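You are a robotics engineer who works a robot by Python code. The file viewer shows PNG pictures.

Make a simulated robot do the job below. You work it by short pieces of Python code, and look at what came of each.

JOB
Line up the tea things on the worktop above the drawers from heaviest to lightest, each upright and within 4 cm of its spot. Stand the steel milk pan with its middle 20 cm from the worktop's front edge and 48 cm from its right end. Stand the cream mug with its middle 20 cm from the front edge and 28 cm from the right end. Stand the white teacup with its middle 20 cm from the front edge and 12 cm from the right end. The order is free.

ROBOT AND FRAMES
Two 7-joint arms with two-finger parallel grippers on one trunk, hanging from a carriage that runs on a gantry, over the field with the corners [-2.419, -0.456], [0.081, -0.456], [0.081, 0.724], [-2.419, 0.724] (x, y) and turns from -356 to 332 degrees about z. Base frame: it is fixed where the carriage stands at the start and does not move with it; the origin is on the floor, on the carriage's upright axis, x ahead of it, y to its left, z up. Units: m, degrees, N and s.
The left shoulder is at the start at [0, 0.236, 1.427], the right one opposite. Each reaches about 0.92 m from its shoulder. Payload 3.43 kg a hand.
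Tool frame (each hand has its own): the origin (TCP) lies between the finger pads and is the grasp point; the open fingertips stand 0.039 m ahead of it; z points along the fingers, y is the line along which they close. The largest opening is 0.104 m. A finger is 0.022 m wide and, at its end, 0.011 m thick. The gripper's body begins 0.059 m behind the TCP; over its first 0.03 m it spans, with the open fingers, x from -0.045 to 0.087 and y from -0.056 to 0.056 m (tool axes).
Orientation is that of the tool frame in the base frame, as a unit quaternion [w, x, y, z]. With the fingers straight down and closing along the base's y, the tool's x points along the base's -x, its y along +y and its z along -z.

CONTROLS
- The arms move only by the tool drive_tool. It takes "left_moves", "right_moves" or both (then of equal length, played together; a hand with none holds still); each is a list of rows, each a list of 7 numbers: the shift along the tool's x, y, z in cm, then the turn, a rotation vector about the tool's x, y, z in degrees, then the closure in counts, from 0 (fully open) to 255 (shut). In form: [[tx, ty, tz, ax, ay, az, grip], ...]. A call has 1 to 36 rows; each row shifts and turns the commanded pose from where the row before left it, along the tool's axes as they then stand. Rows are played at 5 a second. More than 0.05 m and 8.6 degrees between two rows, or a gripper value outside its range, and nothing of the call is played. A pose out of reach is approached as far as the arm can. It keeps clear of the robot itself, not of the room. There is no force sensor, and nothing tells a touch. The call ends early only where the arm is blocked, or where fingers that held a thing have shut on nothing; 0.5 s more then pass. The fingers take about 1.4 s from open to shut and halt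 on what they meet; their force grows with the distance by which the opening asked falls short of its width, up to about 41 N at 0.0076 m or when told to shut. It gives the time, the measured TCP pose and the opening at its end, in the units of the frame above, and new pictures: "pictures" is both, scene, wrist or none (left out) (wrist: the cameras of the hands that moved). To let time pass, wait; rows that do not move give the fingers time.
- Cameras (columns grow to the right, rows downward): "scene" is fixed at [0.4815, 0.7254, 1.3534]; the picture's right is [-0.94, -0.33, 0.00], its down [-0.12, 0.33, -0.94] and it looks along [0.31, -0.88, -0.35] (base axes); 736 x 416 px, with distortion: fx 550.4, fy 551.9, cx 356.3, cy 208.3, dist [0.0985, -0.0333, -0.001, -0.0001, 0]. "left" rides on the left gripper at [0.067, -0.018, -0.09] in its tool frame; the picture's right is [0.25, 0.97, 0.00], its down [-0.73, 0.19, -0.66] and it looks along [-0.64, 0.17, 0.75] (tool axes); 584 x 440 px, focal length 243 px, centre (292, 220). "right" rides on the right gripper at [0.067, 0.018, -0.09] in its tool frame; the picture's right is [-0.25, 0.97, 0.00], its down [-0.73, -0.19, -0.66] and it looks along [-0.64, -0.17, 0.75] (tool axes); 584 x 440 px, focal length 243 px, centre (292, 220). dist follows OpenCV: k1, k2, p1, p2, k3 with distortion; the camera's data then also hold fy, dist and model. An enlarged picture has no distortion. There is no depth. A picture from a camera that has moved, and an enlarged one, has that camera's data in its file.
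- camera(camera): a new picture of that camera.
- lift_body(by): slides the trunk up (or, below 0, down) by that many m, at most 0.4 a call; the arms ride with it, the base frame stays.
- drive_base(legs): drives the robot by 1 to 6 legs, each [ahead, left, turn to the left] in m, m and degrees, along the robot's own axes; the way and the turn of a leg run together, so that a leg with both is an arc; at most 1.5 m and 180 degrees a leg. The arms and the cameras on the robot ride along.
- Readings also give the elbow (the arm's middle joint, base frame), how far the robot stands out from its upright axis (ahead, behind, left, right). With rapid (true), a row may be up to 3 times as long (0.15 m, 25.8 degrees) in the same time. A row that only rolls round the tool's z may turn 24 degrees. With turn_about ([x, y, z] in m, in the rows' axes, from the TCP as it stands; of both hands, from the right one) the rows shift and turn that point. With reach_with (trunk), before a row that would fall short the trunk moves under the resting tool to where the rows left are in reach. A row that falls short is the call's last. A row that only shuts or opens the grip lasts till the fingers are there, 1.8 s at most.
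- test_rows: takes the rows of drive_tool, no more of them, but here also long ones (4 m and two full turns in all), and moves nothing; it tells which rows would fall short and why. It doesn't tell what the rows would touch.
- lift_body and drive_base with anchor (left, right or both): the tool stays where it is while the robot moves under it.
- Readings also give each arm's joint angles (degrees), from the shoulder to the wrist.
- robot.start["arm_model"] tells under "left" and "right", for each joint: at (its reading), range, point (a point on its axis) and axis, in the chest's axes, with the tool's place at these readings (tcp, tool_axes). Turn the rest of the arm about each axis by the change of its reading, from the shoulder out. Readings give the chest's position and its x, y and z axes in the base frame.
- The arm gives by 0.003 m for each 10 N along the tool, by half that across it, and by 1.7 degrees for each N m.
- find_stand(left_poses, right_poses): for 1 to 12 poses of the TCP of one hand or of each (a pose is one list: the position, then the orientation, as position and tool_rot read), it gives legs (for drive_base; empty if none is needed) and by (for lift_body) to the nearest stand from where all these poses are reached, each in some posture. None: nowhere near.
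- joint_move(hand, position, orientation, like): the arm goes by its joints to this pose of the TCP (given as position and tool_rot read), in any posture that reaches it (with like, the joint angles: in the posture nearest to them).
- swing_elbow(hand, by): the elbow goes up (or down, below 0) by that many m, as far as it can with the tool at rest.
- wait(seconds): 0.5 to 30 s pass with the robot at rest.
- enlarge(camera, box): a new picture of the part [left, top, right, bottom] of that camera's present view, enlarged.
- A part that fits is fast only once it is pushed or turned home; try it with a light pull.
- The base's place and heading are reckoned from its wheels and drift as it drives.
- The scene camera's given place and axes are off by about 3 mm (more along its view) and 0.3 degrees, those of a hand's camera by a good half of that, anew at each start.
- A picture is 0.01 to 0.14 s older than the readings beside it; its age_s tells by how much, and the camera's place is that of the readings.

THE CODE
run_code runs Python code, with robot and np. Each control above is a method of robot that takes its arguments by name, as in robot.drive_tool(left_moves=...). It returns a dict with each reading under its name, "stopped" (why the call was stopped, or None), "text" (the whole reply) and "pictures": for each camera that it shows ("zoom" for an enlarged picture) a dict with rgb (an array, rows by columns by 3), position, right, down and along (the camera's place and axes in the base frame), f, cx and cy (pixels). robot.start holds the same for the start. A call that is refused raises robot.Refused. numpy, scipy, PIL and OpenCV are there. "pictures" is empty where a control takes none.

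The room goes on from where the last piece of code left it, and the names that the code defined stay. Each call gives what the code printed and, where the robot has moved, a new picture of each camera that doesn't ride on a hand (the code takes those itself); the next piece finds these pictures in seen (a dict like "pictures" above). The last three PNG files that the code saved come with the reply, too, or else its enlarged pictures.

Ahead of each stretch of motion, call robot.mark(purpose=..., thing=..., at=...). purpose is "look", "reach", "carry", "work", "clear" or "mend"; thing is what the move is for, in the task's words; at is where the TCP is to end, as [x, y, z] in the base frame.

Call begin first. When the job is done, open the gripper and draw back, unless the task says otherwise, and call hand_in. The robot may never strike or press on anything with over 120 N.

Request:
begin()

```text
The code runs in /workdir/runs/start0.
time_s: 0.0
left_position: [0.476, 0.0308, 1.1076]
left_tool_rot: [-0.001, 0.0, 1.0, 0.0]
left_finger_gap: 0.1039
left_joint angles: [-23.3, 9.4, 35.7, 72.9, 106.0, 163.6, 129.3]
left_elbow: [0.1554, 0.1699, 1.1772]
right_position: [0.4256, -0.4257, 1.2007]
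right_tool_rot: [0.0, 0.0, 1.0, 0.0]
right_finger_gap: 0.104
right_joint angles: [24.1, -18.1, 94.9, 41.2, 105.8, 163.9, 81.7]
right_elbow: [0.1075, -0.2852, 1.2736]
trunk travel left (down, up): [-0.44, 0.2]
robot x, y, heading: [-0.0019, 0.0015, -0.0]
stands out: [0.539, 0.127, 0.329, 0.492]
chest position: [0.0004, -0.0005, 1.4267]
chest axes: [[1.0, 0.0, 0.0], [0.0, 1.0, 0.0], [0.0, 0.0, 1.0]]
at 0 s; pictures: scene
```

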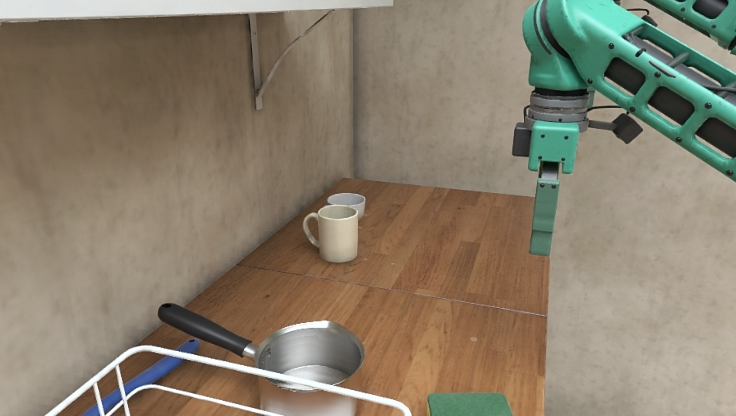

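```python
from PIL import Image
import json
def save(p,name):
    Image.fromarray(np.asarray(p['rgb']).astype(np.uint8)).save(name)
print({k:v for k,v in robot.start.items() if k not in('pictures','text')})
P={}
for c in ['scene','left','right']:
    r=robot.camera(camera=c)
    p=r['pictures'][c]; P[c]=p
    print(c,{k:v for k,v in p.items() if k!='rgb'})
    save(p,c+'.png')
```

```text
{'stopped': None, 'time_s': 0.0, 'left_position': [0.476, 0.0308, 1.1076], 'left_tool_rot': [-0.001, 0.0, 1.0, 0.0], 'left_finger_gap': 0.1039, 'left_joint angles': [-23.3, 9.4, 35.7, 72.9, 106.0, 163.6, 129.3], 'left_elbow': [0.1554, 0.1699, 1.1772], 'right_position': [0.4256, -0.4257, 1.2007], 'right_tool_rot': [0.0, 0.0, 1.0, 0.0], 'right_finger_gap': 0.104, 'right_joint angles': [24.1, -18.1, 94.9, 41.2, 105.8, 163.9, 81.7], 'right_elbow': [0.1075, -0.2852, 1.2736], 'trunk travel left (down, up)': [-0.44, 0.2], 'robot x, y, heading': [-0.0019, 0.0015, -0.0], 'stands out': [0.539, 0.127, 0.329, 0.492], 'chest position': [0.0004, -0.0005, 1.4267], 'chest axes': [[1.0, 0.0, 0.0], [0.0, 1.0, 0.0], [0.0, 0.0, 1.0]], 'arm_model': {'left': {'at': [-23.32, 9.41, 35.66, 72.93, 106.02, 163.65, 129.34], 'range': [[-107.0, 107.0], [-66.0, 124.0], [-26.0, 95.0], [2.0, 147.0], [-164.0, 164.0], [-164.0, 164.0], [-172.0, 172.0]], 'point': [[0.0, 0.2359, 0.1028], [0.0, 0.2359, 0.0], [0.0243, 0.2254, -0.1595], [0.1537, 0.1696, -0.2472], [0.2676, 0.1205, -0.2237], [0.4753, 0.031, -0.1035], [0.4753, 0.031, -0.1735]], 'axis': [[0.0, 0.0, 1.0], [-0.3959, -0.9183, 0.0], [-0.3959, -0.9183, 0.0], [-0.3959, -0.9183, 0.0], [-0.8108, 0.3495, -0.4694], [-0.6697, 0.5489, 0.5001], [-0.0001, -0.0001, 1.0]], 'slides': [False, False, False, False, False, False, False], 'tcp': [0.4753, 0.031, -0.318], 'tool_axes': [[-1.0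, 0.0001, -0.0001], [0.0001, 1.0, 0.0001], [0.0001, 0.0001, -1.0]]}, 'right': {'at': [24.1, -18.07, 94.95, 41.19, 105.83, 163.86, 81.74], 'range': [[-107.0, 107.0], [-66.0, 124.0], [-26.0, 95.0], [2.0, 147.0], [-164.0, 164.0], [-164.0, 164.0], [-172.0, 172.0]], 'point': [[0.0, -0.2359, 0.1028], [0.0, -0.2359, 0.0], [-0.0458, -0.2154, -0.1537], [0.1057, -0.2832, -0.1539], [0.2189, -0.3338, -0.1303], [0.4252, -0.4261, -0.0098], [0.4252, -0.4261, -0.0798]], 'axis': [[0.0, 0.0, -1.0], [-0.4083, -0.9129, 0.0], [-0.4083, -0.9129, 0.0], [-0.4083, -0.9129, 0.0], [0.8055, -0.3603, 0.4705], [0.8571, -0.1245, -0.4998], [0.0004, 0.0, -1.0]], 'slides': [False, False, False, False, False, False, False], 'tcp': [0.4253, -0.4261, -0.2243], 'tool_axes': [[-1.0, 0.0002, -0.0004], [0.0002, 1.0, 0.0], [0.0004, 0.0, -1.0]]}}}
scene {'position': array([0.4815, 0.7254, 1.3534]), 'right': array([-0.945, -0.327,  0.   ]), 'down': array([-0.1155,  0.334 , -0.9355]), 'along': array([ 0.3059, -0.8841, -0.3534]), 'f': 550.4, 'cx': 356.3, 'cy': 208.3, 'fy': 551.9, 'dist': array([ 0.0985, -0.0333, -0.001 , -0.0001,  0.    ]), 'model': 'radial', 'age_s': 0.087}
left {'position': array([0.408 , 0.0149, 1.1983]), 'right': array([-2.527e-01,  9.675e-01, -8.000e-04]), 'down': array([0.7292, 0.191 , 0.6571]), 'along': array([ 0.6359,  0.1655, -0.7539]), 'f': 243.0, 'cx': 292.0, 'cy': 220.0, 'age_s': 0.103}
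right {'position': array([ 0.3584, -0.4091,  1.2918]), 'right': array([2.519e-01, 9.678e-01, 5.000e-04]), 'down': array([ 0.7297, -0.1902,  0.6567]), 'along': array([ 0.6357, -0.165 , -0.7541]), 'f': 243.0, 'cx': 292.0, 'cy': 220.0, 'age_s': 0.098}
at 0 s; pictures: scene.png, left.png, right.png
```

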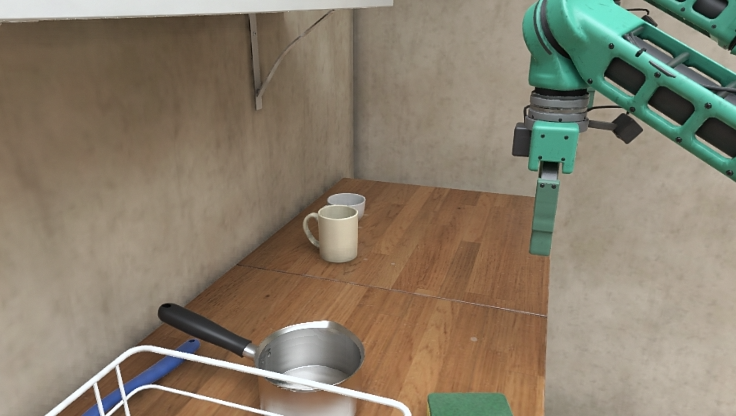

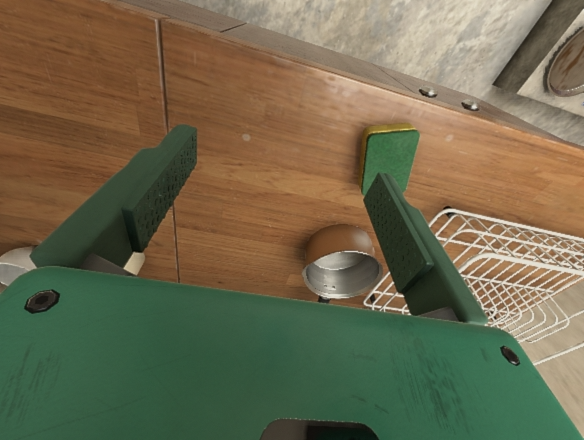

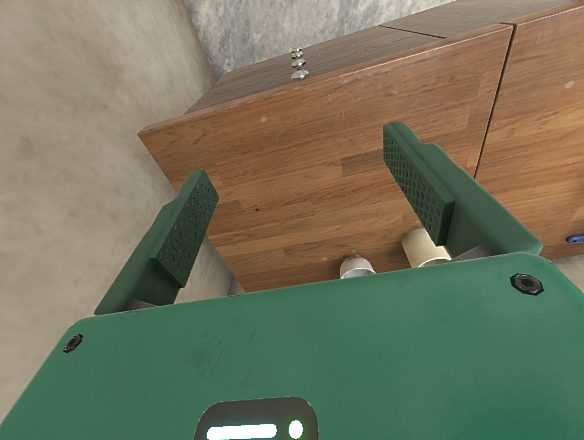

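```python
import cv2
def ray(p,u,v):
    f=p['f']; fy=p.get('fy',f)
    if 'dist' in p and p['dist'] is not None:
        K=np.array([[f,0,p['cx']],[0,fy,p['cy']],[0,0,1]])
        x,y=cv2.undistortPoints(np.array([[[u,v]]],float),K,np.array(p['dist']))[0,0]
    else:
        x,y=(u-p['cx'])/f,(v-p['cy'])/fy
    d=np.array(p['right'])*x+np.array(p['down'])*y+np.array(p['along'])
    return np.array(p['position']),d/np.linalg.norm(d)
def onz(p,u,v,z):
    o,d=ray(p,u,v); return o+d*(z-o[2])/d[2]
def tri(obs):
    A=np.zeros((3,3));b=np.zeros(3);R=[]
    for p,u,v in obs:
        o,d=ray(p,u,v);M=np.eye(3)-np.outer(d,d);A+=M;b+=M@o;R.append((o,M))
    x=np.linalg.solve(A,b)
    return x,[float(np.linalg.norm(M@(x-o))) for o,M in R]
def proj(p,X):
    X=np.atleast_2d(X)-np.array(p['position'])
    c=np.stack([X@p['right'],X@p['down'],X@p['along']],1)
    f=p['f']; fy=p.get('fy',f)
    if 'dist' in p and p['dist'] is not None:
        K=np.array([[f,0,p['cx']],[0,fy,p['cy']],[0,0,1]])
        return cv2.projectPoints(c,np.zeros(3),np.zeros(3),K,np.array(p['dist']))[0][:,0]
    return np.stack([p['cx']+f*c[:,0]/c[:,2],p['cy']+fy*c[:,1]/c[:,2]],1)
print(tri([(P['scene'],473.5,339),(P['left'],246,137),(P['right'],569,85)]))
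print(tri([(P['scene'],547,316),(P['left'],159,19),(P['right'],514,25)]))
def zoom(c,box,name):
    r=robot.enlarge(camera=c,box=box); p=r['pictures']['zoom']; save(p,name); print(name,p['rgb'].shape,{k:v for k,v in p.items() if k!='rgb'}); return p
Z1=zoom('scene',[285,175,395,275],'z1.png')
Z2=zoom('scene',[140,280,400,416],'z2.png')
Z3=zoom('right',[320,200,480,300],'z3.png')
```

```text
(array([ 0.55203581, -0.01387986,  0.86961544]), [0.0035273629699015623, 0.002092932801204523, 0.0020489813375976673])
(array([ 0.44950981, -0.11944759,  0.86850549]), [0.00374734404491645, 0.00252834446653246, 0.00206390643043989])
z1.png (416, 736, 3) {'position': array([0.4815, 0.7254, 1.3534]), 'right': array([-0.945, -0.327,  0.   ]), 'down': array([-0.1155,  0.334 , -0.9355]), 'along': array([ 0.3059, -0.8841, -0.3534]), 'f': 2298.8, 'cx': 435.7, 'cy': 138.5, 'age_s': 0.087}
z2.png (416, 736, 3) {'position': array([0.4815, 0.7254, 1.3534]), 'right': array([-0.945, -0.327,  0.   ]), 'down': array([-0.1155,  0.334 , -0.9355]), 'along': array([ 0.3059, -0.8841, -0.3534]), 'f': 1578.3, 'cx': 610.9, 'cy': -181.5, 'age_s': 0.087}
z3.png (440, 584, 3) {'position': array([ 0.3584, -0.4091,  1.2918]), 'right': array([2.519e-01, 9.678e-01, 5.000e-04]), 'down': array([ 0.7297, -0.1902,  0.6567]), 'along': array([ 0.6357, -0.165 , -0.7541]), 'f': 887.0, 'cx': -102.2, 'cy': 110.5, 'age_s': 0.098}
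at 0 s; pictures: z1.png, z2.png, z3.png
```

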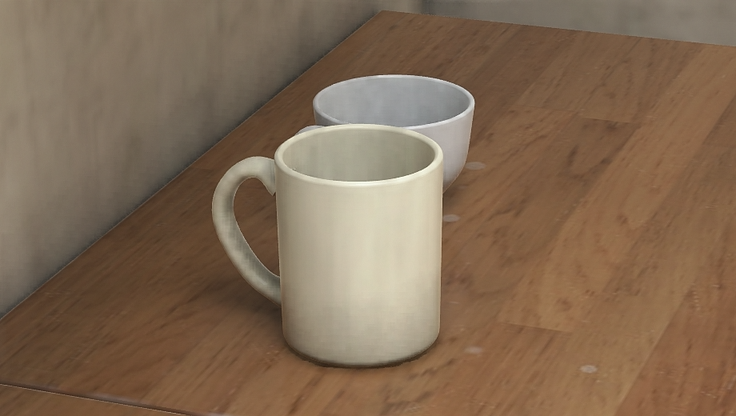

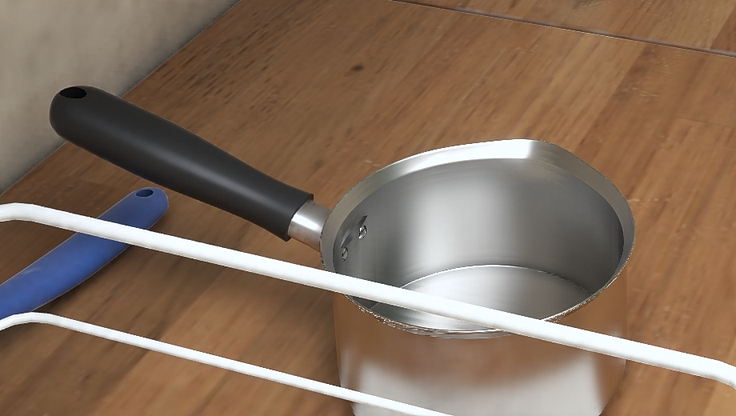

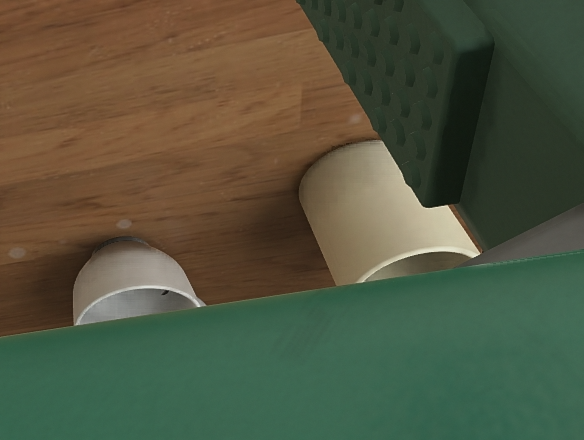

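```python
H=0.869
for n,c,u,v in [('FR corner','right',138,133),('seam front','right',514,25),('seam front','left',159,19),('seam','left',178,280),('seam back','scene',239,264),('back right','scene',355,178),('right edge','scene',530,197),('right edge','right',245,292),('front','scene',545,400),('front','scene',549,256),('front','right',300,86),('front','left',400,93),('front','left',580,145)]:
    print(n,c,onz(P[c],u,v,H).round(3))
Z4=zoom('right',[110,20,330,185],'z1.png')
Z5=zoom('left',[280,200,420,310],'z2.png')
Z6=zoom('right',[420,0,584,124],'z3.png')
```

```text
FR corner right [ 0.45  -0.713  0.869]
seam front right [ 0.451 -0.121  0.869]
seam front left [ 0.451 -0.118  0.869]
seam left [ 0.928 -0.119  0.869]
seam back scene [ 1.017 -0.12   0.869]
back right scene [ 0.986 -0.721  0.869]
right edge scene [ 0.5   -0.713  0.869]
right edge right [ 0.965 -0.718  0.869]
front scene [0.445 0.091 0.869]
front scene [ 0.447 -0.357  0.869]
front right [ 0.45  -0.42   0.869]
front left [0.451 0.164 0.869]
front left [0.446 0.446 0.869]
z1.png (440, 584, 3) {'position': array([ 0.3584, -0.4091,  1.2918]), 'right': array([2.519e-01, 9.678e-01, 5.000e-04]), 'down': array([ 0.7297, -0.1902,  0.6567]), 'along': array([ 0.6357, -0.165 , -0.7541]), 'f': 645.1, 'cx': 483.1, 'cy': 531.9, 'age_s': 0.098}
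z2.png (440, 584, 3) {'position': array([0.408 , 0.0149, 1.1983]), 'right': array([-2.527e-01,  9.675e-01, -8.000e-04]), 'down': array([0.7292, 0.191 , 0.6571]), 'along': array([ 0.6359,  0.1655, -0.7539]), 'f': 972.1, 'cx': 60.0, 'cy': 80.0, 'age_s': 0.103}
z3.png (440, 584, 3) {'position': array([ 0.3584, -0.4091,  1.2918]), 'right': array([2.519e-01, 9.678e-01, 5.000e-04]), 'down': array([ 0.7297, -0.1902,  0.6567]), 'along': array([ 0.6357, -0.165 , -0.7541]), 'f': 862.3, 'cx': -452.1, 'cy': 780.6, 'age_s': 0.098}
at 0 s; pictures: z1.png, z2.png, z3.png
```

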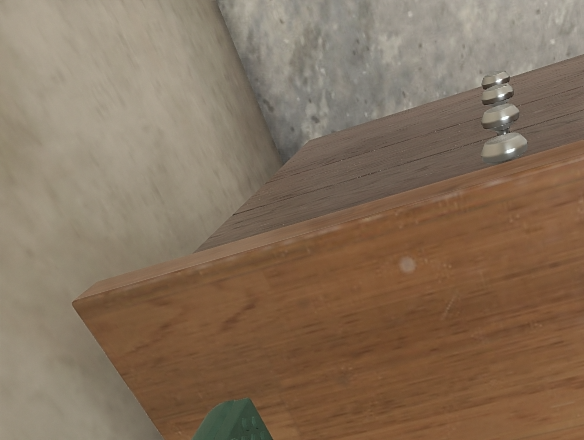

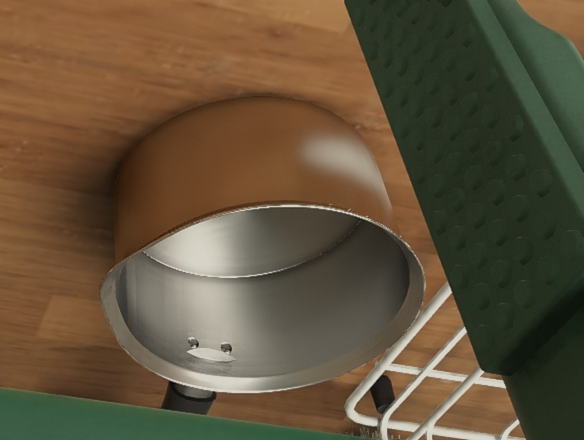

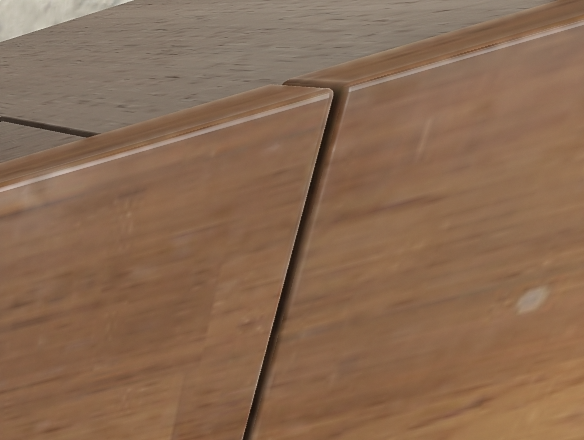

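```python
from scipy.optimize import least_squares
def onx(p,u,v,x):
    o,d=ray(p,u,v); return o+d*(x-o[0])/d[0]
def ony(p,u,v,y):
    o,d=ray(p,u,v); return o+d*(y-o[1])/d[1]
S=P['scene']
print('corner',onz(Z4,73,301,H), onz(Z6,332,92,H), onz(Z1,381,11,H), onz(Z1,0,318,H),onz(Z2,0,193,H))
Z7=zoom('scene',[220,0,420,120],'z1.png')
Z8=zoom('scene',[490,0,736,270],'z2.png')
Z9=zoom('left',[0,200,170,320],'z3.png')
for uv in [(259,109),(252,14)]: print(onx(S,*uv,1.02))
```

```text
corner [ 0.45000554 -0.71340874  0.869     ] [ 0.45170436 -0.1223114   0.869     ] [ 1.01936419 -0.71222093  0.869     ] [ 1.02217544 -0.17882071  0.869     ] [1.02389883 0.15436761 0.869     ]
z1.png (416, 736, 3) {'position': array([0.4815, 0.7254, 1.3534]), 'right': array([-0.945, -0.327,  0.   ]), 'down': array([-0.1155,  0.334 , -0.9355]), 'along': array([ 0.3059, -0.8841, -0.3534]), 'f': 1949.1, 'cx': 494.9, 'cy': 724.9, 'age_s': 0.087}
z2.png (416, 736, 3) {'position': array([0.4815, 0.7254, 1.3534]), 'right': array([-0.945, -0.327,  0.   ]), 'down': array([-0.1155,  0.334 , -0.9355]), 'along': array([ 0.3059, -0.8841, -0.3534]), 'f': 864.0, 'cx': 157.3, 'cy': 319.9, 'age_s': 0.087}
z3.png (440, 584, 3) {'position': array([0.408 , 0.0149, 1.1983]), 'right': array([-2.527e-01,  9.675e-01, -8.000e-04]), 'down': array([0.7292, 0.191 , 0.6571]), 'along': array([ 0.6359,  0.1655, -0.7539]), 'f': 834.9, 'cx': 1003.1, 'cy': 82.6, 'age_s': 0.103}
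[ 1.02       -0.24369562  1.14979892]
[ 1.02       -0.2425302   1.32337341]
at 0 s; pictures: z1.png, z2.png, z3.png
```

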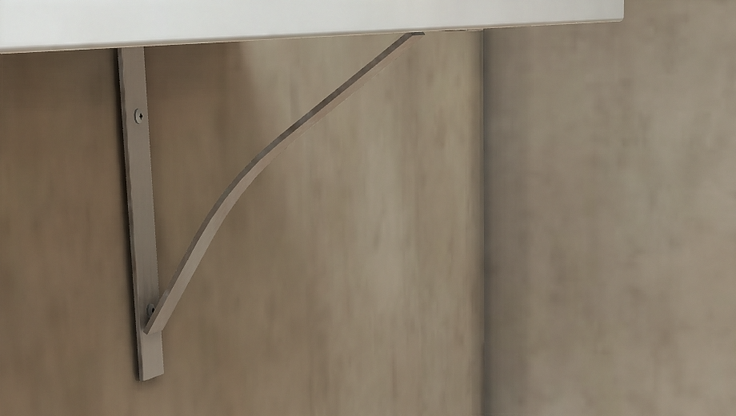

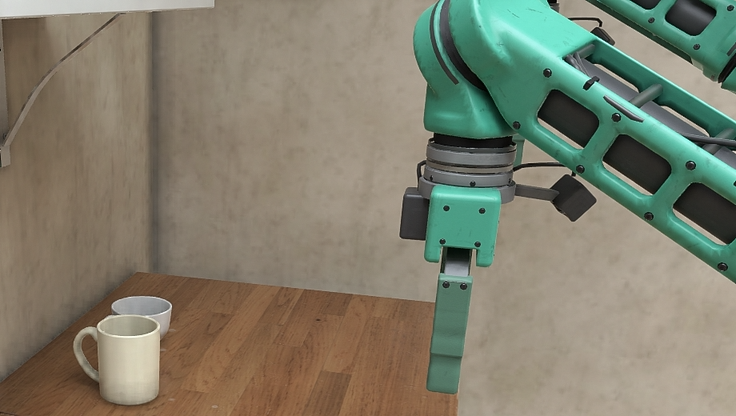

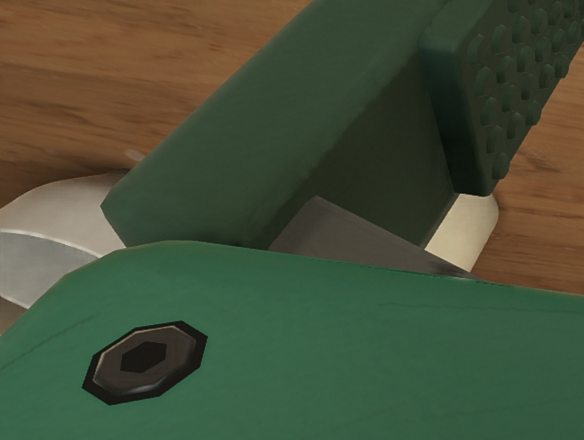

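```python
def fitcircle(obs,x0,fixz=None):
    def res(q):
        r=[]
        z=q[2] if fixz is None else fixz
        for p,pts in obs:
            for u,v in pts:
                X=onz(p,u,v,z); r.append(np.hypot(X[0]-q[0],X[1]-q[1])-q[3])
        if fixz is not None: r.append(q[2]-fixz)
        return r
    s=least_squares(res,x0); return s.x.round(4),np.round(np.abs(s.fun).max(),4)
mug_s=[(275,157),(443,154),(358,124),(358,186),(300,135),(420,134),(300,178),(420,176)]
mug_r=[(356,282),(380,262),(410,250),(440,246),(470,251)]
print('mug rim',fitcircle([(Z1,mug_s),(Z3,mug_r)],[.85,-.25,.97,.04]))
print('mug base',fitcircle([(Z1,[(284,338),(300,357),(330,365),(360,367),(400,363),(425,353),(439,335)]),(Z3,[(300,190),(310,168),(335,148),(360,141),(380,140)])],[.85,-.25,H,.04],H))
cup_s=[(313,101),(475,101),(394,75),(340,82),(450,83),(440,123),(325,117),(465,114)]
cup_r=[(75,322),(90,302),(110,291),(140,285),(170,288),(190,296),(201,305)]
cup_l=[(0,229),(30,233),(60,243),(85,255)]
print('cup rim',fitcircle([(Z1,cup_s),(Z3,cup_r)],[.88,-.4,.93,.04]))
print('cup rim',fitcircle([(Z1,cup_s),(Z3,cup_r),(Z9,cup_l)],[.88,-.4,.93,.04]))
pan_s=[(321,245),(335,207),(380,170),(440,149),(600,172),(627,203),(635,235),(620,274),(570,313),(450,336),(390,325),(345,295)]
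pan_l=[(200,217),(270,203),(330,206),(390,231),(420,265),(425,295),(400,342),(340,378),(270,392),(200,388),(150,370),(115,337)]
print('pan rim',fitcircle([(Z2,pan_s),(Z5,pan_l)],[.7,.2,.95,.07]))
print('pan base',fitcircle([(Z5,[(117,180),(140,147),(180,117),(220,101),(260,97),(300,102),(340,122),(370,155)])],[.7,.2,H,.07],H))
print('pan inner base',fitcircle([(Z5,[(145,252),(180,270),(230,277),(280,268),(330,246),(358,222)]),(Z2,[(402,287),(440,271),(490,264),(540,270),(585,290)])],[.7,.2,H,.07]))
print('rivets',tri([(Z2,363,231),(Z5,193,343)]),tri([(Z2,345,253),(Z5,226,347)]))
print('handle collar',tri([(Z2,300,215),(Z5,190,395)]))
```

```text
mug rim (array([ 0.8469, -0.2172,  0.964 ,  0.0391]), np.float64(0.0022))
mug base (array([ 0.8483, -0.2177,  0.869 ,  0.035 ]), np.float64(0.0049))
cup rim (array([ 0.8887, -0.3783,  0.9311,  0.0427]), np.float64(0.0025))
cup rim (array([ 0.8892, -0.378 ,  0.9324,  0.0416]), np.float64(0.0092))
pan rim (array([0.7285, 0.1937, 0.9413, 0.0689]), np.float64(0.0037))
pan base (array([0.7342, 0.1944, 0.869 , 0.0631]), np.float64(0.0012))
pan inner base (array([0.73  , 0.1928, 0.8734, 0.0651]), np.float64(0.0032))
rivets (array([0.79078446, 0.18328628, 0.92011996]), [0.0016599395896616292, 0.0016599395896615516]) (array([0.7907465 , 0.20061597, 0.91974994]), [0.0014476219086490896, 0.0014476219086491198])
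handle collar (array([0.81899716, 0.19136743, 0.92937845]), [0.003190990468315331, 0.003190990468315188])
at 0 s; pictures: none, as the robot has not moved
```

```python
from scipy.spatial.transform import Rotation as Rot, Slerp
def q2R(q): return Rot.from_quat([q[1],q[2],q[3],q[0]]).as_matrix()
def R2q(R):
    q=Rot.from_matrix(R).as_quat(); return [q[3],q[0],q[1],q[2]]
R0=np.diag([-1.,1,-1])
def ori(yaw,tilt): return Rot.from_euler('z',yaw,degrees=True).as_matrix()@Rot.from_euler('y',-tilt,degrees=True).as_matrix()@R0
print(ori(0,45).round(2))
# pad extents (right camera)
tp=np.array(robot.start['right_position'])
for uv in [(384,125),(384,160),(438,246),(447,205)]:
    print('pad',(R0.T@(ony(P['right'],*uv,tp[1]+0.052)-tp)).round(4))
print('handle tip',ony(Z2,52,110,0.19),ony(Z2,300,215,0.19))
print('rack corner',tri([(S,140,348),(P['left'],366,303)]), 'rack front corner',tri([(S,406,407),(P['left'],447,209)]))
print('sponge',[onz(P['left'],*uv,0.895).round(3) for uv in [(368,135),(418,130),(365,190)]])
print('strut top',ony(Z7,420,33,-0.243), 'shelf corner',[onx(Z7,623,20,x).round(3) for x in (0.72,0.77,0.82)])
AM=robot.start['arm_model']
def fk(hand,q):
    m=AM[hand]; R=np.eye(3); t=np.zeros(3); pts=[]
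    for a,p,q0,qi in zip(m['axis'],m['point'],m['at'],q):
        a=np.array(a)/np.linalg.norm(a); p=np.array(p)
        pts.append(R@p+t)
        Ri=Rot.from_rotvec(a*np.radians(qi-q0)).as_matrix()
        t=R@(p-Ri@p)+t; R=R@Ri
    return R@np.array(m['tcp'])+t, R@np.array(m['tool_axes']).T, np.array(pts)
def ik(hand,pos,R,stand,q0):
    x,y,h,z=stand; Rb=Rot.from_euler('z',h,degrees=True).as_matrix(); c=np.array([x,y,z])
    pl=Rb.T@(np.array(pos)-c); Rl=Rb.T@R
    rg=np.array(AM[hand]['range']); q0=np.clip(q0,rg[:,0]+.01,rg[:,1]-.01)
    def res(q):
        p,Rq,_=fk(hand,q)
        return np.r_[(p-pl)*1000,Rot.from_matrix(Rq.T@Rl).as_rotvec()*200,(q-q0)*0.01]
    s=least_squares(res,q0,bounds=(rg[:,0],rg[:,1]))
    pts=fk(hand,s.x)[2]
    return s.x,np.linalg.norm(s.fun[:6]),(pts@Rb.T+c),np.linalg.norm(pts[5]-pts[1])
poses=[([0.882,-0.378,0.94],ori(-10,40)),([0.643,-0.595,0.94],ori(-25,40)),([0.84,-0.217,0.945],ori(0,40)),([0.643,-0.435,0.945],ori(-10,40)),([0.671,0.166,0.94],ori(-65,0)),([0.59,-0.26,0.94],ori(-75,0))]
print(robot.find_stand(right_poses=[list(p)+R2q(R) for p,R in poses])['text'])
for stand in [(0.06,-0.05,30,1.327),(0.05,0,35,1.427),(0.06,0,30,1.427)]:
    q=np.array(AM['right']['at']); print(stand)
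    for p,R in poses:
        q,e,pts,d=ik('right',p,R,stand,q); print(q.round(0),round(e,1),round(d,3),pts[3].round(2))
```

```text
[[-0.71  0.    0.71]
 [ 0.    1.    0.  ]
 [-0.71  0.   -0.71]]
pad [0.01   0.052  0.0386]
pad [-0.0113  0.052   0.0395]
pad [-0.0101  0.052  -0.03  ]
pad [ 0.0099  0.052  -0.0305]
handle tip [0.95066976 0.19       0.95471642] [0.81843339 0.19       0.92523068]
rack corner (array([0.87086309, 0.29509935, 0.94319389]), [0.040800282671362896, 0.04080028267136315]) rack front corner (array([0.56961606, 0.26663959, 0.9479581 ]), [0.018210962902297574, 0.018210962902297897])
sponge [array([0.501, 0.139, 0.895]), array([0.479, 0.196, 0.895]), array([0.579, 0.172, 0.895])]
strut top [ 0.85631667 -0.243       1.33255493] shelf corner [array([ 0.72 , -0.132,  1.341]), array([ 0.77 , -0.312,  1.338]), array([ 0.82 , -0.491,  1.336])]
legs: [[0.0807, 0.0751, 0.0], [0.0, 0.0, 30.0]]
by: -0.2
(0.06, -0.05, 30, 1.327)
[ 40.  15.  44.  35. 163.  63. 163.] 0.0 0.618 [ 0.37 -0.29  1.12]
[ 69.  13. -12. 110. 164.  86. 141.] 2.9 0.495 [ 0.24 -0.3   1.01]
[ 26.  28. -13.  92. 155.  79. 162.] 0.0 0.569 [ 0.33 -0.24  1.04]
[ 55.   1. -13. 125. 164.  88. 140.] 1.1 0.425 [ 0.18 -0.26  1.  ]
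[ -7.  51. -13.  69. 103. 164. 172.] 155.7 0.64 [ 0.38 -0.1   1.12]
[ 32.   1.   7. 110. 106. 164. 172.] 24.8 0.447 [ 0.24 -0.26  1.01]
(0.05, 0, 35, 1.427)
[ 49.  40. -13.  58. 164.  54. 164.] 14.7 0.665 [ 0.39 -0.25  1.18]
[ 77.  18. -13.  91. 164.  71. 145.] 29.4 0.573 [ 0.26 -0.26  1.12]
[ 37.  25. -13.  80. 164.  62. 161.] 3.2 0.607 [ 0.33 -0.2   1.13]
[ 64.   3. -13. 110. 164.  76. 141.] 29.1 0.497 [ 0.2 -0.2  1.1]
[  3.  42. -13.  71. 106. 164. 172.] 165.3 0.633 [ 0.37 -0.07  1.19]
[ 46.  12. -13. 107. 113. 157. 172.] 46.4 0.51 [ 0.25 -0.21  1.11]
(0.06, 0, 30, 1.427)
[ 43.  41. -13.  56. 164.  53. 165.] 13.0 0.669 [ 0.39 -0.25  1.18]
[ 71.  18. -13.  91. 164.  70. 147.] 27.1 0.571 [ 0.25 -0.27  1.12]
[ 31.  27. -13.  78. 164.  61. 162.] 1.6 0.613 [ 0.32 -0.21  1.13]
[ 58.   3. -13. 109. 164.  75. 143.] 26.6 0.498 [ 0.19 -0.21  1.1 ]
[ -3.  44. -13.  70. 106. 164. 172.] 171.7 0.637 [ 0.37 -0.08  1.19]
[ 39.  14. -13. 105. 111. 159. 172.] 49.1 0.515 [ 0.25 -0.22  1.11]
at 0 s; pictures: scene
```

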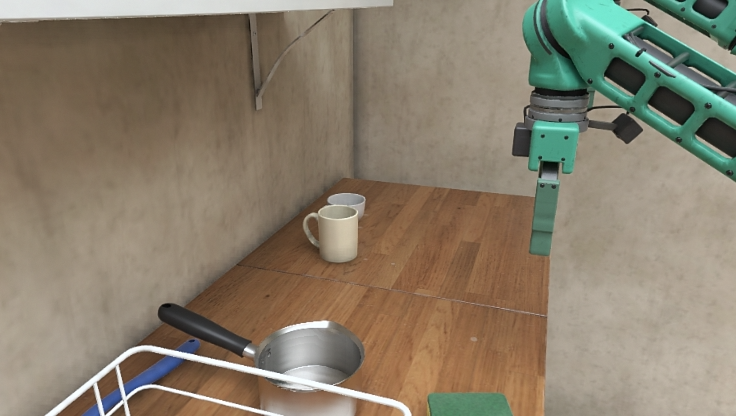

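```python
from scipy.optimize import minimize
def ikm(hand,pos,R,stand,q0):
    x,y,h,z=stand; Rb=Rot.from_euler('z',h,degrees=True).as_matrix(); c=np.array([x,y,z])
    pl=Rb.T@(np.array(pos)-c); Rl=Rb.T@R
    rg=np.array(AM[hand]['range']); q0=np.clip(q0,rg[:,0]+.01,rg[:,1]-.01)
    def res(q):
        p,Rq,_=fk(hand,q); m=np.minimum(q-rg[:,0],rg[:,1]-q)
        return np.r_[(p-pl)*1000,Rot.from_matrix(Rq.T@Rl).as_rotvec()*200,np.maximum(0,30-m)*0.03]
    s=least_squares(res,q0,bounds=(rg[:,0],rg[:,1]),max_nfev=60)
    pts=fk(hand,s.x)[2]; m=np.minimum(s.x-rg[:,0],rg[:,1]-s.x).min()
    return s.x,np.linalg.norm(s.fun[:6]),(pts@Rb.T+c),np.linalg.norm(pts[5]-pts[1]),m
for name,poses in [('camdown',[([0.882,-0.378,0.94],ori(-10,30)),([0.643,-0.595,0.94],ori(-35,30)),([0.84,-0.217,0.945],ori(0,30)),([0.643,-0.435,0.945],ori(-22,30)),([0.676,0.156,0.94],ori(125,0)),([0.59,-0.237,0.94],ori(90,0)),([0.676,0.156,1.04],ori(125,0))])]:
  for stand in [(0.08,0.0,30,1.307),(0.08,0.0,30,1.267),(0.07,0.0,40,1.307),(0.07,0,40,1.25)]:
    q=np.array([40,20,20,60,140,100,120.]); print(stand)
    for p,R in poses:
        q,e,pts,d,m=ikm('right',p,R,stand,q); print(q.round(0),round(e,1),round(d,3),pts[3].round(2),round(m))
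```

```text
(0.08, 0.0, 30, 1.307)
[ 45.  36.   3.  65. 157.  88. 149.] 0.0 0.626 [ 0.41 -0.26  1.07] 7
[ 73.  15.   3.  96. 152. 101. 142.] 0.0 0.518 [ 0.29 -0.29  1.01] 12
[ 31.  23.   3.  85. 151.  97. 149.] 0.0 0.563 [ 0.37 -0.21  1.03] 13
[ 59.  -0.   3. 115. 149. 107. 140.] 0.0 0.432 [ 0.24 -0.23  0.99] 15
[ -7.  29.  20.  57. 130. 134.  42.] 0.0 0.618 [ 0.38 -0.07  1.09] 30
[ 35. -36.  70.  76. 125. 142.  30.] 0.0 0.422 [ 0.22 -0.21  1.06] 22
[ -7.  23.  57.  29. 126. 140.  38.] 0.0 0.601 [ 0.38 -0.07  1.17] 24
(0.08, 0.0, 30, 1.267)
[ 45.  37.   3.  69. 154.  95. 147.] 0.0 0.615 [ 0.42 -0.26  1.04] 10
[ 73.  17.   3.  99. 149. 109. 138.] 0.0 0.506 [ 0.3  -0.3   0.97] 15
[ 31.  26.   3.  87. 148. 104. 146.] 0.0 0.552 [ 0.38 -0.21  1.  ] 16
[ 59.   3.   4. 118. 145. 116. 136.] 0.0 0.417 [ 0.25 -0.23  0.95] 19
[ -7.  23.  44.  39. 130. 134.  42.] 0.0 0.609 [ 0.38 -0.07  1.09] 30
[ 35. -37.  77.  74. 118. 150.  23.] 0.0 0.409 [ 0.23 -0.21  1.04] 14
[ -7.  26.  61.  24. 122. 145.  34.] 0.0 0.599 [ 0.39 -0.06  1.15] 19
(0.07, 0.0, 40, 1.307)
[ 58.  32.   3.  71. 157.  91. 145.] 0.0 0.61 [ 0.42 -0.25  1.06] 7
[ 87.  15.   3.  96. 154. 102. 138.] 0.0 0.518 [ 0.31 -0.27  1.01] 10
[ 44.  19.   3.  90. 151. 100. 146.] 0.0 0.542 [ 0.37 -0.19  1.02] 13
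[ 74.  -2.   3. 117. 151. 108. 135.] 0.0 0.425 [ 0.25 -0.2   0.98] 13
[  3.  14.  41.  50. 130. 134.  42.] 0.0 0.586 [ 0.38 -0.07  1.09] 30
[ 49. -40.  68.  82. 124. 143.  25.] 0.0 0.403 [ 0.23 -0.18  1.06] 21
[  3.  12.  69.  30. 124. 143.  36.] 0.0 0.568 [ 0.38 -0.06  1.16] 21
(0.07, 0, 40, 1.25)
[ 58.  35.   3.  75. 153. 100. 142.] 0.0 0.596 [ 0.43 -0.25  1.01] 11
[ 87.  18.   3. 100. 149. 113. 133.] 0.0 0.501 [ 0.32 -0.29  0.96] 15
[ 44.  23.   3.  94. 146. 110. 141.] 0.0 0.526 [ 0.39 -0.19  0.97] 18
[ 74.   1.   8. 118. 145. 120. 129.] 0.0 0.405 [ 0.27 -0.22  0.93] 19
[  3.  10.  65.  31. 130. 135.  41.] 0.0 0.574 [ 0.38 -0.07  1.08] 29
[ 49. -43.  80.  78. 114. 155.  15.] 0.0 0.385 [ 0.24 -0.18  1.03] 9
[  3.  16.  74.  24. 116. 152.  28.] 0.0 0.566 [ 0.39 -0.06  1.13] 12
at 0 s; pictures: none, as the robot has not moved
```

```python
Za=zoom('left',[340,170,560,335],'z1.png')
Zb=zoom('scene',[300,330,540,416],'z2.png')
c=np.array([0.7285,0.1937])
for uv in [(470,145),(530,141),(580,160)]:
    X=onz(Z2,*uv,0.942); print(X.round(3),np.degrees(np.arctan2(X[1]-c[1],X[0]-c[0])).round())
for uv in [(130,255),(101,292),(112,333)]:
    X=onz(Z5,*uv,0.942); print(X.round(3),np.degrees(np.arctan2(X[1]-c[1],X[0]-c[0])).round())
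print('wrist',ony(Z8,414,40,0.031),ony(Z8,400,215,0.031),ony(Z8,596,200,0.013),ony(Z8,575,222,0.013))
print('cup handle',onz(Z1,305,129,0.922),onz(Z3,203,303,0.91))
print('mug handle',[ony(Z1,212,205,y).round(3) for y in (-0.19,-0.217,-0.24)])
```

```text
z1.png (440, 584, 3) {'position': array([0.408 , 0.0149, 1.1983]), 'right': array([-2.527e-01,  9.675e-01, -8.000e-04]), 'down': array([0.7292, 0.191 , 0.6571]), 'along': array([ 0.6359,  0.1655, -0.7539]), 'f': 645.1, 'cx': -127.4, 'cy': 133.7, 'age_s': 0.103}
z2.png (416, 736, 3) {'position': array([0.4815, 0.7254, 1.3534]), 'right': array([-0.945, -0.327,  0.   ]), 'down': array([-0.1155,  0.334 , -0.9355]), 'along': array([ 0.3059, -0.8841, -0.3534]), 'f': 1707.9, 'cx': 173.7, 'cy': -230.6, 'age_s': 0.087}
[0.757 0.134 0.942] -64.0
[0.731 0.122 0.942] -88.0
[0.703 0.129 0.942] -111.0
[0.71  0.124 0.942] -105.0
[0.737 0.119 0.942] -83.0
[0.765 0.132 0.942] -59.0
wrist [0.52136926 0.031      1.3213161 ] [0.51870973 0.031      1.18957391] [0.3789106  0.013      1.20813889] [0.39055833 0.013      1.19021379]
cup handle [ 0.92594817 -0.34452659  0.922     ] [ 0.90838431 -0.32996605  0.91      ]
mug handle [array([ 0.91, -0.19,  0.94]), array([ 0.923, -0.217,  0.928]), array([ 0.934, -0.24 ,  0.917])]
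at 0 s; pictures: z1.png, z2.png
```

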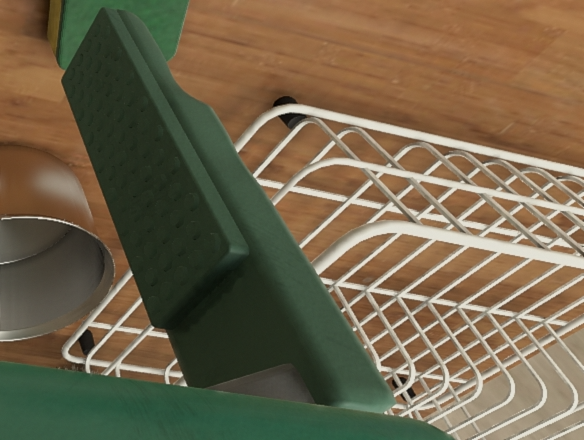

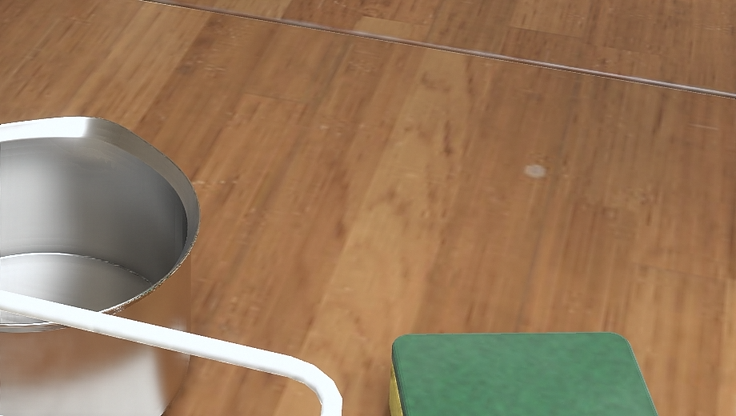

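```python
for uv in [(350,238),(365,231),(385,227)]: print(tri([(Zb,318,378),(Za,*uv)]))
print('feet',onz(Za,284,104,H),onz(Za,84,330,H))
poses=[([0.882,-0.378,0.94],ori(-15,30)),([0.643,-0.595,0.94],ori(-35,30)),([0.84,-0.217,0.945],ori(-3,30)),([0.643,-0.435,0.945],ori(-22,30)),([0.776,0.147,0.94],ori(45,15)),([0.776,0.147,0.99],ori(45,15)),([0.696,-0.283,0.94],ori(45,15)),([0.696,-0.283,0.94],ori(25,15)),([0.776,0.147,0.94],ori(45,5)),([0.696,-0.283,0.94],ori(25,5))]
for stand in [(0.08,0.0,30,1.307),(0.08,0.03,32,1.297)]:
    q=np.array([40,20,20,60,140,100,120.]); print(stand)
    for p,R in poses:
        q,e,pts,d,m=ikm('right',p,R,stand,q); print(q.round(0),round(e,1),round(d,3),pts[3].round(2),round(m))
```

```text
(array([0.58334663, 0.30419002, 0.99133044]), [0.00442502908800576, 0.00442502908800586])
(array([0.58011422, 0.30752704, 0.99224717]), [0.0013916775624287256, 0.0013916775624286649])
(array([0.57665112, 0.31239224, 0.99472794]), [0.0014223672778959917, 0.0014223672778959741])
feet [0.59314766 0.33960383 0.869     ] [0.86847701 0.33615503 0.869     ]
(0.08, 0.0, 30, 1.307)
[ 44.  36.   3.  65. 154.  88. 155.] 0.0 0.625 [ 0.42 -0.26  1.07] 10
[ 73.  15.   3.  96. 152. 101. 142.] 0.0 0.518 [ 0.29 -0.29  1.01] 12
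[ 31.  23.   3.  85. 149.  97. 153.] 0.0 0.563 [ 0.37 -0.21  1.03] 15
[ 59.  -0.   3. 115. 149. 107. 140.] 0.0 0.432 [ 0.24 -0.23  0.99] 15
[ -0.  42.   3.  59. 149. 108. 131.] 0.0 0.643 [ 0.41 -0.08  1.1 ] 15
[ -0.  44.   3.  63. 145. 117. 127.] 0.0 0.632 [ 0.42 -0.08  1.11] 19
[ 44.   8.  16.  93. 141. 139.  73.] 0.0 0.5 [ 0.31 -0.23  1.01] 23
[ 43.  11.   4. 103. 139. 135.  96.] 0.0 0.486 [ 0.3  -0.23  1.  ] 25
[ -1.  51.   3.  43. 144. 113. 129.] 0.0 0.676 [ 0.44 -0.06  1.14] 20
[ 40.  -7.  53.  64. 133. 134.  96.] 0.0 0.512 [ 0.32 -0.23  1.06] 30
(0.08, 0.03, 32, 1.297)
[ 49.  36.   3.  66. 155.  89. 151.] 0.0 0.625 [ 0.42 -0.24  1.07] 9
[ 78.  18.   3.  92. 154. 102. 138.] 0.0 0.533 [ 0.31 -0.27  1.01] 10
[ 36.  23.   3.  87. 150. 100. 148.] 0.0 0.555 [ 0.37 -0.18  1.02] 14
[ 66.   2.   3. 114. 150. 109. 135.] 0.0 0.439 [ 0.25 -0.2   0.98] 14
[  4.  37.   3.  68. 147. 114. 126.] 0.0 0.618 [ 0.41 -0.06  1.07] 17
[  4.  39.   4.  71. 141. 124. 121.] 0.0 0.608 [ 0.42 -0.06  1.08] 23
[ 51.   1.  31.  84. 141. 139.  69.] 0.0 0.5 [ 0.32 -0.21  1.02] 23
[ 49.   8.  12.  99. 139. 137.  90.] 0.0 0.485 [ 0.31 -0.2   1.  ] 25
[  3.  45.   4.  55. 139. 122. 122.] 0.0 0.651 [ 0.43 -0.05  1.1 ] 25
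[ 46.  -9.  60.  59. 134. 134.  92.] 0.0 0.51 [ 0.32 -0.2   1.06] 30
at 0 s; pictures: none, as the robot has not moved
```

```python
robot.mark(purpose='reach',thing='white teacup',at=[0.882,-0.378,0.94])
r=robot.lift_body(by=-0.125); print(r['text'])
if not r['stopped']:
    r=robot.drive_base(legs=[[0.079,0,32]]); print(r['text'])
last=r
W1=robot.camera(camera='right')['pictures']['right']; save(W1,'right.png')
```

```text
time_s: 2.1
left_position: [0.4745, 0.0318, 0.9841]
left_tool_rot: [-0.001, 0.0, 1.0, 0.0]
left_finger_gap: 0.1039
left_joint angles: [-23.3, 10.5, 33.0, 74.7, 105.4, 164.3, 128.7]
left_elbow: [0.1551, 0.1714, 1.0549]
right_position: [0.4251, -0.4274, 1.0781]
right_tool_rot: [0.0, 0.0, 1.0, 0.0]
right_finger_gap: 0.104
right_joint angles: [24.1, -18.0, 93.9, 42.2, 105.8, 163.9, 81.7]
right_elbow: [0.1057, -0.2837, 1.149]
trunk travel left (down, up): [-0.315, 0.325]
robot x, y, heading: [-0.0019, 0.0015, -0.0]
stands out: [0.539, 0.127, 0.329, 0.492]
chest position: [0.0002, -0.0002, 1.305]
chest axes: [[1.0, 0.0, 0.0], [0.0, 1.0, 0.0], [0.0, 0.0, 1.0]]
time_s: 4.2
left_position: [0.4642, 0.2972, 0.983]
left_tool_rot: [0.0, -0.272, 0.962, 0.001]
left_finger_gap: 0.1039
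left_joint angles: [-23.3, 10.5, 32.8, 74.8, 105.5, 164.2, 128.8]
left_elbow: [0.1186, 0.2455, 1.0541]
right_position: [0.6611, -0.1189, 1.0779]
right_tool_rot: [-0.001, -0.272, 0.962, -0.001]
right_finger_gap: 0.104
right_joint angles: [24.1, -18.0, 93.9, 42.2, 105.8, 163.9, 81.7]
right_elbow: [0.3143, -0.1631, 1.1483]
trunk travel left (down, up): [-0.318, 0.322]
robot x, y, heading: [0.0772, 0.0207, 31.7]
stands out: [0.539, 0.127, 0.329, 0.492]
chest position: [0.0752, 0.0213, 1.3059]
chest axes: [[0.8518, 0.5238, -0.0002], [-0.5238, 0.8518, 0.0001], [0.0002, 0.0, 1.0]]
at 4 s; pictures: scene, right.png
```

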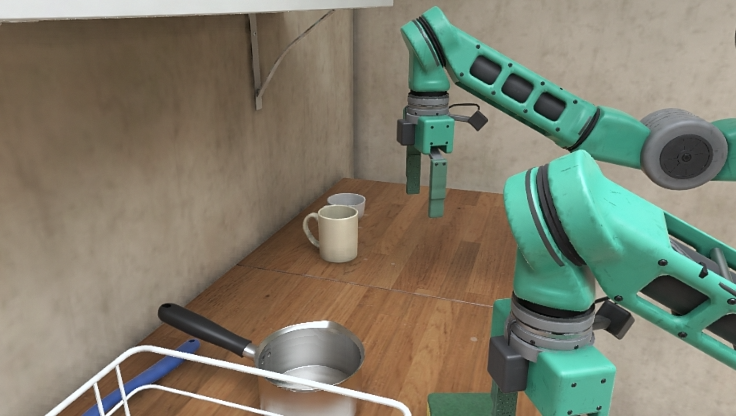

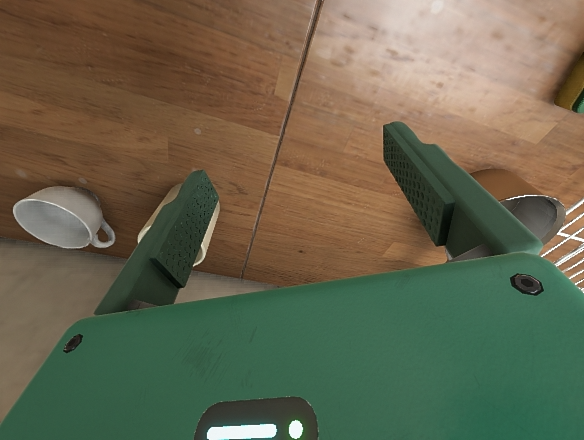

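```python
Zc=zoom('right',[0,160,140,265],'z1.png')
Zd=zoom('right',[444,150,584,255],'z2.png')
print('seam',onz(W1,320,0,H),onz(W1,243,279,H),'dot',onz(W1,437,6,H))
```

```text
z1.png (440, 584, 3) {'position': array([ 0.5932, -0.1388,  1.1662]), 'right': array([-2.919e-01,  9.564e-01, -4.000e-04]), 'down': array([0.7207, 0.2202, 0.6573]), 'along': array([ 0.6288,  0.1916, -0.7536]), 'f': 1013.7, 'cx': 1218.1, 'cy': 251.3, 'age_s': 0.095}
z2.png (440, 584, 3) {'position': array([ 0.5932, -0.1388,  1.1662]), 'right': array([-2.919e-01,  9.564e-01, -4.000e-04]), 'down': array([0.7207, 0.2202, 0.6573]), 'along': array([ 0.6288,  0.1916, -0.7536]), 'f': 1013.7, 'cx': -634.1, 'cy': 293.0, 'age_s': 0.095}
seam [ 0.58056921 -0.11622585  0.869     ] [ 1.02486542 -0.11267432  0.869     ] dot [ 0.55304329 -0.01204961  0.869     ]
at 4 s; pictures: z1.png, z2.png
```

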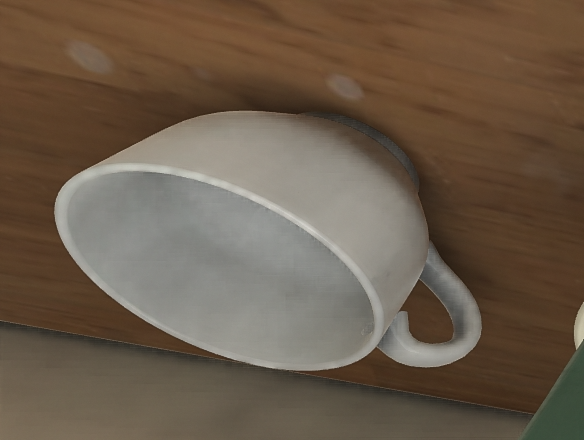

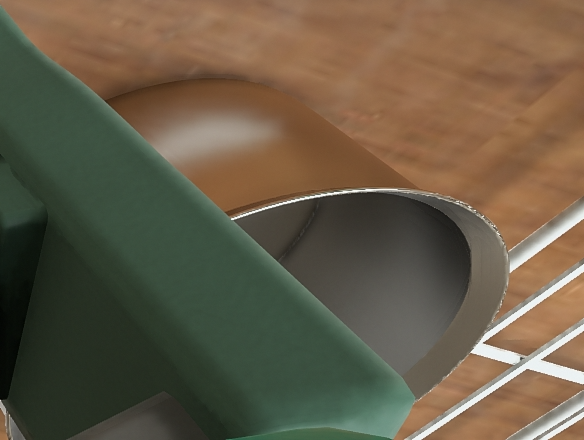

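```python
cup_c=[(55,210),(65,184),(90,168),(130,162),(180,167),(240,187),(300,220),(350,262),(378,300),(383,325),(370,355),(335,369),(290,370),(230,359),(170,332),(120,298),(80,262),(60,232)]
for z in (0.926,0.931): print(fitcircle([(Zc,cup_c)],[.88,-.4,z,.04],z))
print(fitcircle([(Zc,cup_c),(Z3,cup_r)],[.88,-.4,.93,.04]))
print(fitcircle([(Zc,cup_c),(Z1,cup_s)],[.88,-.4,.93,.04]))
print('handle',onz(Zc,392,335,0.917),onz(Zc,430,356,0.922),onz(Zc,470,325,0.908))
def pose(r,hand='right'): return np.array(r[hand+'_position']),q2R(r[hand+'_tool_rot'])
from scipy.interpolate import BSpline
def path(p0,Ra,ctrl,Rb,vmax=0.04,wmax=7.0,rot=(0,1),nmin=3):
    """smooth B-spline from p0 by control points to ctrl[-1]; eased timing"""
    C=np.array([p0]+list(ctrl),float); k=min(2,len(C)-1)
    t=np.r_[[0]*k,np.linspace(0,1,len(C)-k+1),[1]*k]
    X=BSpline(t,C,k)(np.linspace(0,1,600)); s=np.r_[0,np.cumsum(np.linalg.norm(np.diff(X,axis=0),axis=1))]; L=s[-1]
    sl=Slerp([0,1],Rot.from_matrix([Ra,Rb]))
    for n in range(nmin,200):
        tt=(np.arange(n)+.5); ramp=min(3.5,n/2); w=np.minimum(1,np.minimum(tt,n-tt)/ramp); u=np.r_[0,np.cumsum(w)]/w.sum()
        ps=np.stack([np.interp(u*L,s,X[:,i]) for i in range(3)],1)
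        Rs=sl(np.clip((u-rot[0])/(rot[1]-rot[0]),0,1))
        if np.linalg.norm(np.diff(ps,axis=0),axis=1).max()<=vmax and np.degrees((Rs[:-1].inv()*Rs[1:]).magnitude()).max()<=wmax: break
    return ps,Rs.as_matrix()
def rows(ps,Rs,grip):
    out=[]
    for i in range(1,len(ps)):
        g=grip if np.isscalar(grip) else grip[i-1]
        out.append([float(x) for x in np.r_[Rs[i-1].T@(ps[i]-ps[i-1])*100,Rot.from_matrix(Rs[i-1].T@Rs[i]).as_rotvec(degrees=True),g]])
    return out
def cnt(gap): return float(round(255*(1-gap/0.104)))
p0,Ra=pose(last)
Rg=ori(-17,30); g=np.array([0.889,-0.375,0.928])
pre=g-Rg[:,2]*0.085
ps,Rs=path(p0,Ra,[[0.70,-0.29,1.07],pre-Rg[:,2]*0.04+[-0.02,0,0],pre],Rg,rot=(0,0.9))
rw=rows(ps,Rs,0); print(ps.round(3),len(rw))
print(robot.test_rows(right_moves=rw+[[0,0,8.5,0,0,0,0]])['text'])
```

```text
(array([ 0.8968, -0.3791,  0.926 ,  0.0444]), np.float64(0.0017))
(array([ 0.8904, -0.3741,  0.931 ,  0.0435]), np.float64(0.0016))
(array([ 0.8957, -0.378 ,  0.9272,  0.0439]), np.float64(0.0022))
(array([ 0.8862, -0.3711,  0.9338,  0.043 ]), np.float64(0.0021))
handle [ 0.92339354 -0.34187529  0.917     ] [ 0.92461051 -0.32735097  0.922     ] [ 0.92133759 -0.32112914  0.908     ]
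[[ 0.661 -0.119  1.078]
 [ 0.662 -0.124  1.078]
 [ 0.666 -0.139  1.077]
 [ 0.672 -0.164  1.076]
 [ 0.682 -0.199  1.073]
 [ 0.694 -0.233  1.07 ]
 [ 0.709 -0.266  1.066]
 [ 0.727 -0.296  1.061]
 [ 0.752 -0.322  1.054]
 [ 0.782 -0.339  1.043]
 [ 0.812 -0.352  1.028]
 [ 0.833 -0.359  1.014]
 [ 0.844 -0.362  1.005]
 [ 0.848 -0.363  1.002]] 13
every row is in reach
at 4 s; pictures: scene
```

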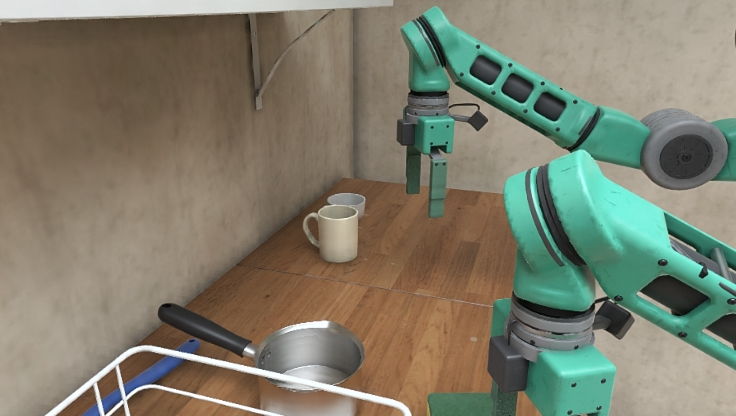

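```python
stand=(0.0755,0.021,31.65,1.305)
for yaw,tilt in [(8,30),(8,22),(8,15),(3,20),(0,15)]:
    Rg=ori(yaw,tilt); g=np.array([0.891,-0.375,0.932])
    q,e,pts,d,m=ikm('right',g,Rg,stand,np.array([40,20,20,60,140,100,120.])); print(yaw,tilt,q.round(0),round(e,1),round(d,3),pts[3].round(2),round(m))
    pre=g-Rg[:,2]*0.075
    ps,Rs=path(p0,Ra,[[0.70,-0.30,1.065],pre-Rg[:,2]*0.03+[-0.02,0,0],pre],Rg,rot=(0,0.9))
    rw=rows(ps,Rs,0)
    print(robot.test_rows(right_moves=rw+[[0,0,7.5,0,0,0,0]])['text'])
```

```text
8 30 [ 50.  48. -13.  66. 164.  90. 127.] 11.4 0.648 [ 0.43 -0.26  1.09] 0
right hand would fall short: row 14 (row 14: joint 3, 5 at its end (1 is at the shoulder); short by 0.04 m and 1.0 degrees; another posture of the arm reaches the last pose; with reach_with the robot looks for a place from which the rows are in reach)
8 22 [ 50.  48.   2.  47. 162.  93. 125.] 0.0 0.669 [ 0.45 -0.27  1.12] 2
every row is in reach
8 15 [ 49.  56.   2.  35. 158.  95. 125.] 0.0 0.689 [ 0.48 -0.27  1.16] 6
every row is in reach
3 20 [ 49.  49.   3.  45. 159.  93. 131.] 0.0 0.672 [ 0.46 -0.26  1.13] 5
every row is in reach
0 15 [ 49.  54.   2.  37. 156.  95. 134.] 0.0 0.686 [ 0.47 -0.26  1.15] 8
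every row is in reach
at 4 s; pictures: scene
```

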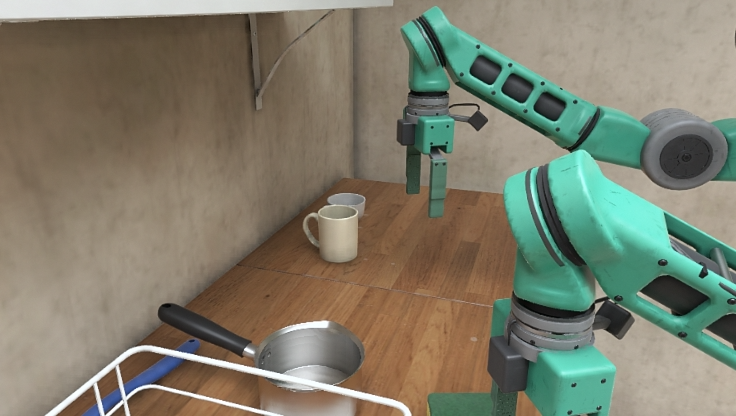

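```python
Rg=ori(4,18); g=np.array([0.891,-0.375,0.931])
pre=g-Rg[:,2]*0.07
ps,Rs=path(p0,Ra,[[0.71,-0.30,1.065],pre-Rg[:,2]*0.03+[-0.02,0,0],pre],Rg,rot=(0,0.9))
rw=rows(ps,Rs,0)
t=robot.test_rows(right_moves=rw+[[0,0,7,0,0,0,0]])['text']; print(t)
def show(r):
    print(r['stopped'],{k:v for k,v in r.items() if k.startswith('right') or k in('time_s','left_position','chest position')})
if t.startswith('every'):
    robot.mark(purpose='reach',thing='white teacup',at=[float(x) for x in g])
    last=robot.drive_tool(right_moves=rw,pictures='wrist'); show(last)
    cmd=(ps[-1],Rs[-1])
    W2=robot.camera(camera='right')['pictures']['right']; save(W2,'right.png')
    Ze=zoom('scene',[270,120,430,260],'z1.png')
```

```text
every row is in reach
None {'time_s': 7.2, 'left_position': [0.4643, 0.2976, 0.983], 'right_position': [0.87, -0.3762, 0.9956], 'right_tool_rot': [0.157, -0.036, 0.987, 0.007], 'right_finger_gap': 0.104, 'right_joint angles': [50.1, 37.3, 30.9, 35.1, 154.0, 104.9, 125.0], 'right_elbow': [0.4483, -0.263, 1.1494], "right joints allow a turn about the tool's z of": [40.0, -300.0], 'chest position': [0.0758, 0.0206, 1.3027]}
z1.png (416, 736, 3) {'position': array([0.4815, 0.7254, 1.3534]), 'right': array([-0.945, -0.327,  0.   ]), 'down': array([-0.1155,  0.334 , -0.9355]), 'along': array([ 0.3059, -0.8841, -0.3534]), 'f': 1643.1, 'cx': 386.5, 'cy': 262.1, 'age_s': 0.099}
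at 7 s; pictures: scene, right.png, z1.png
```

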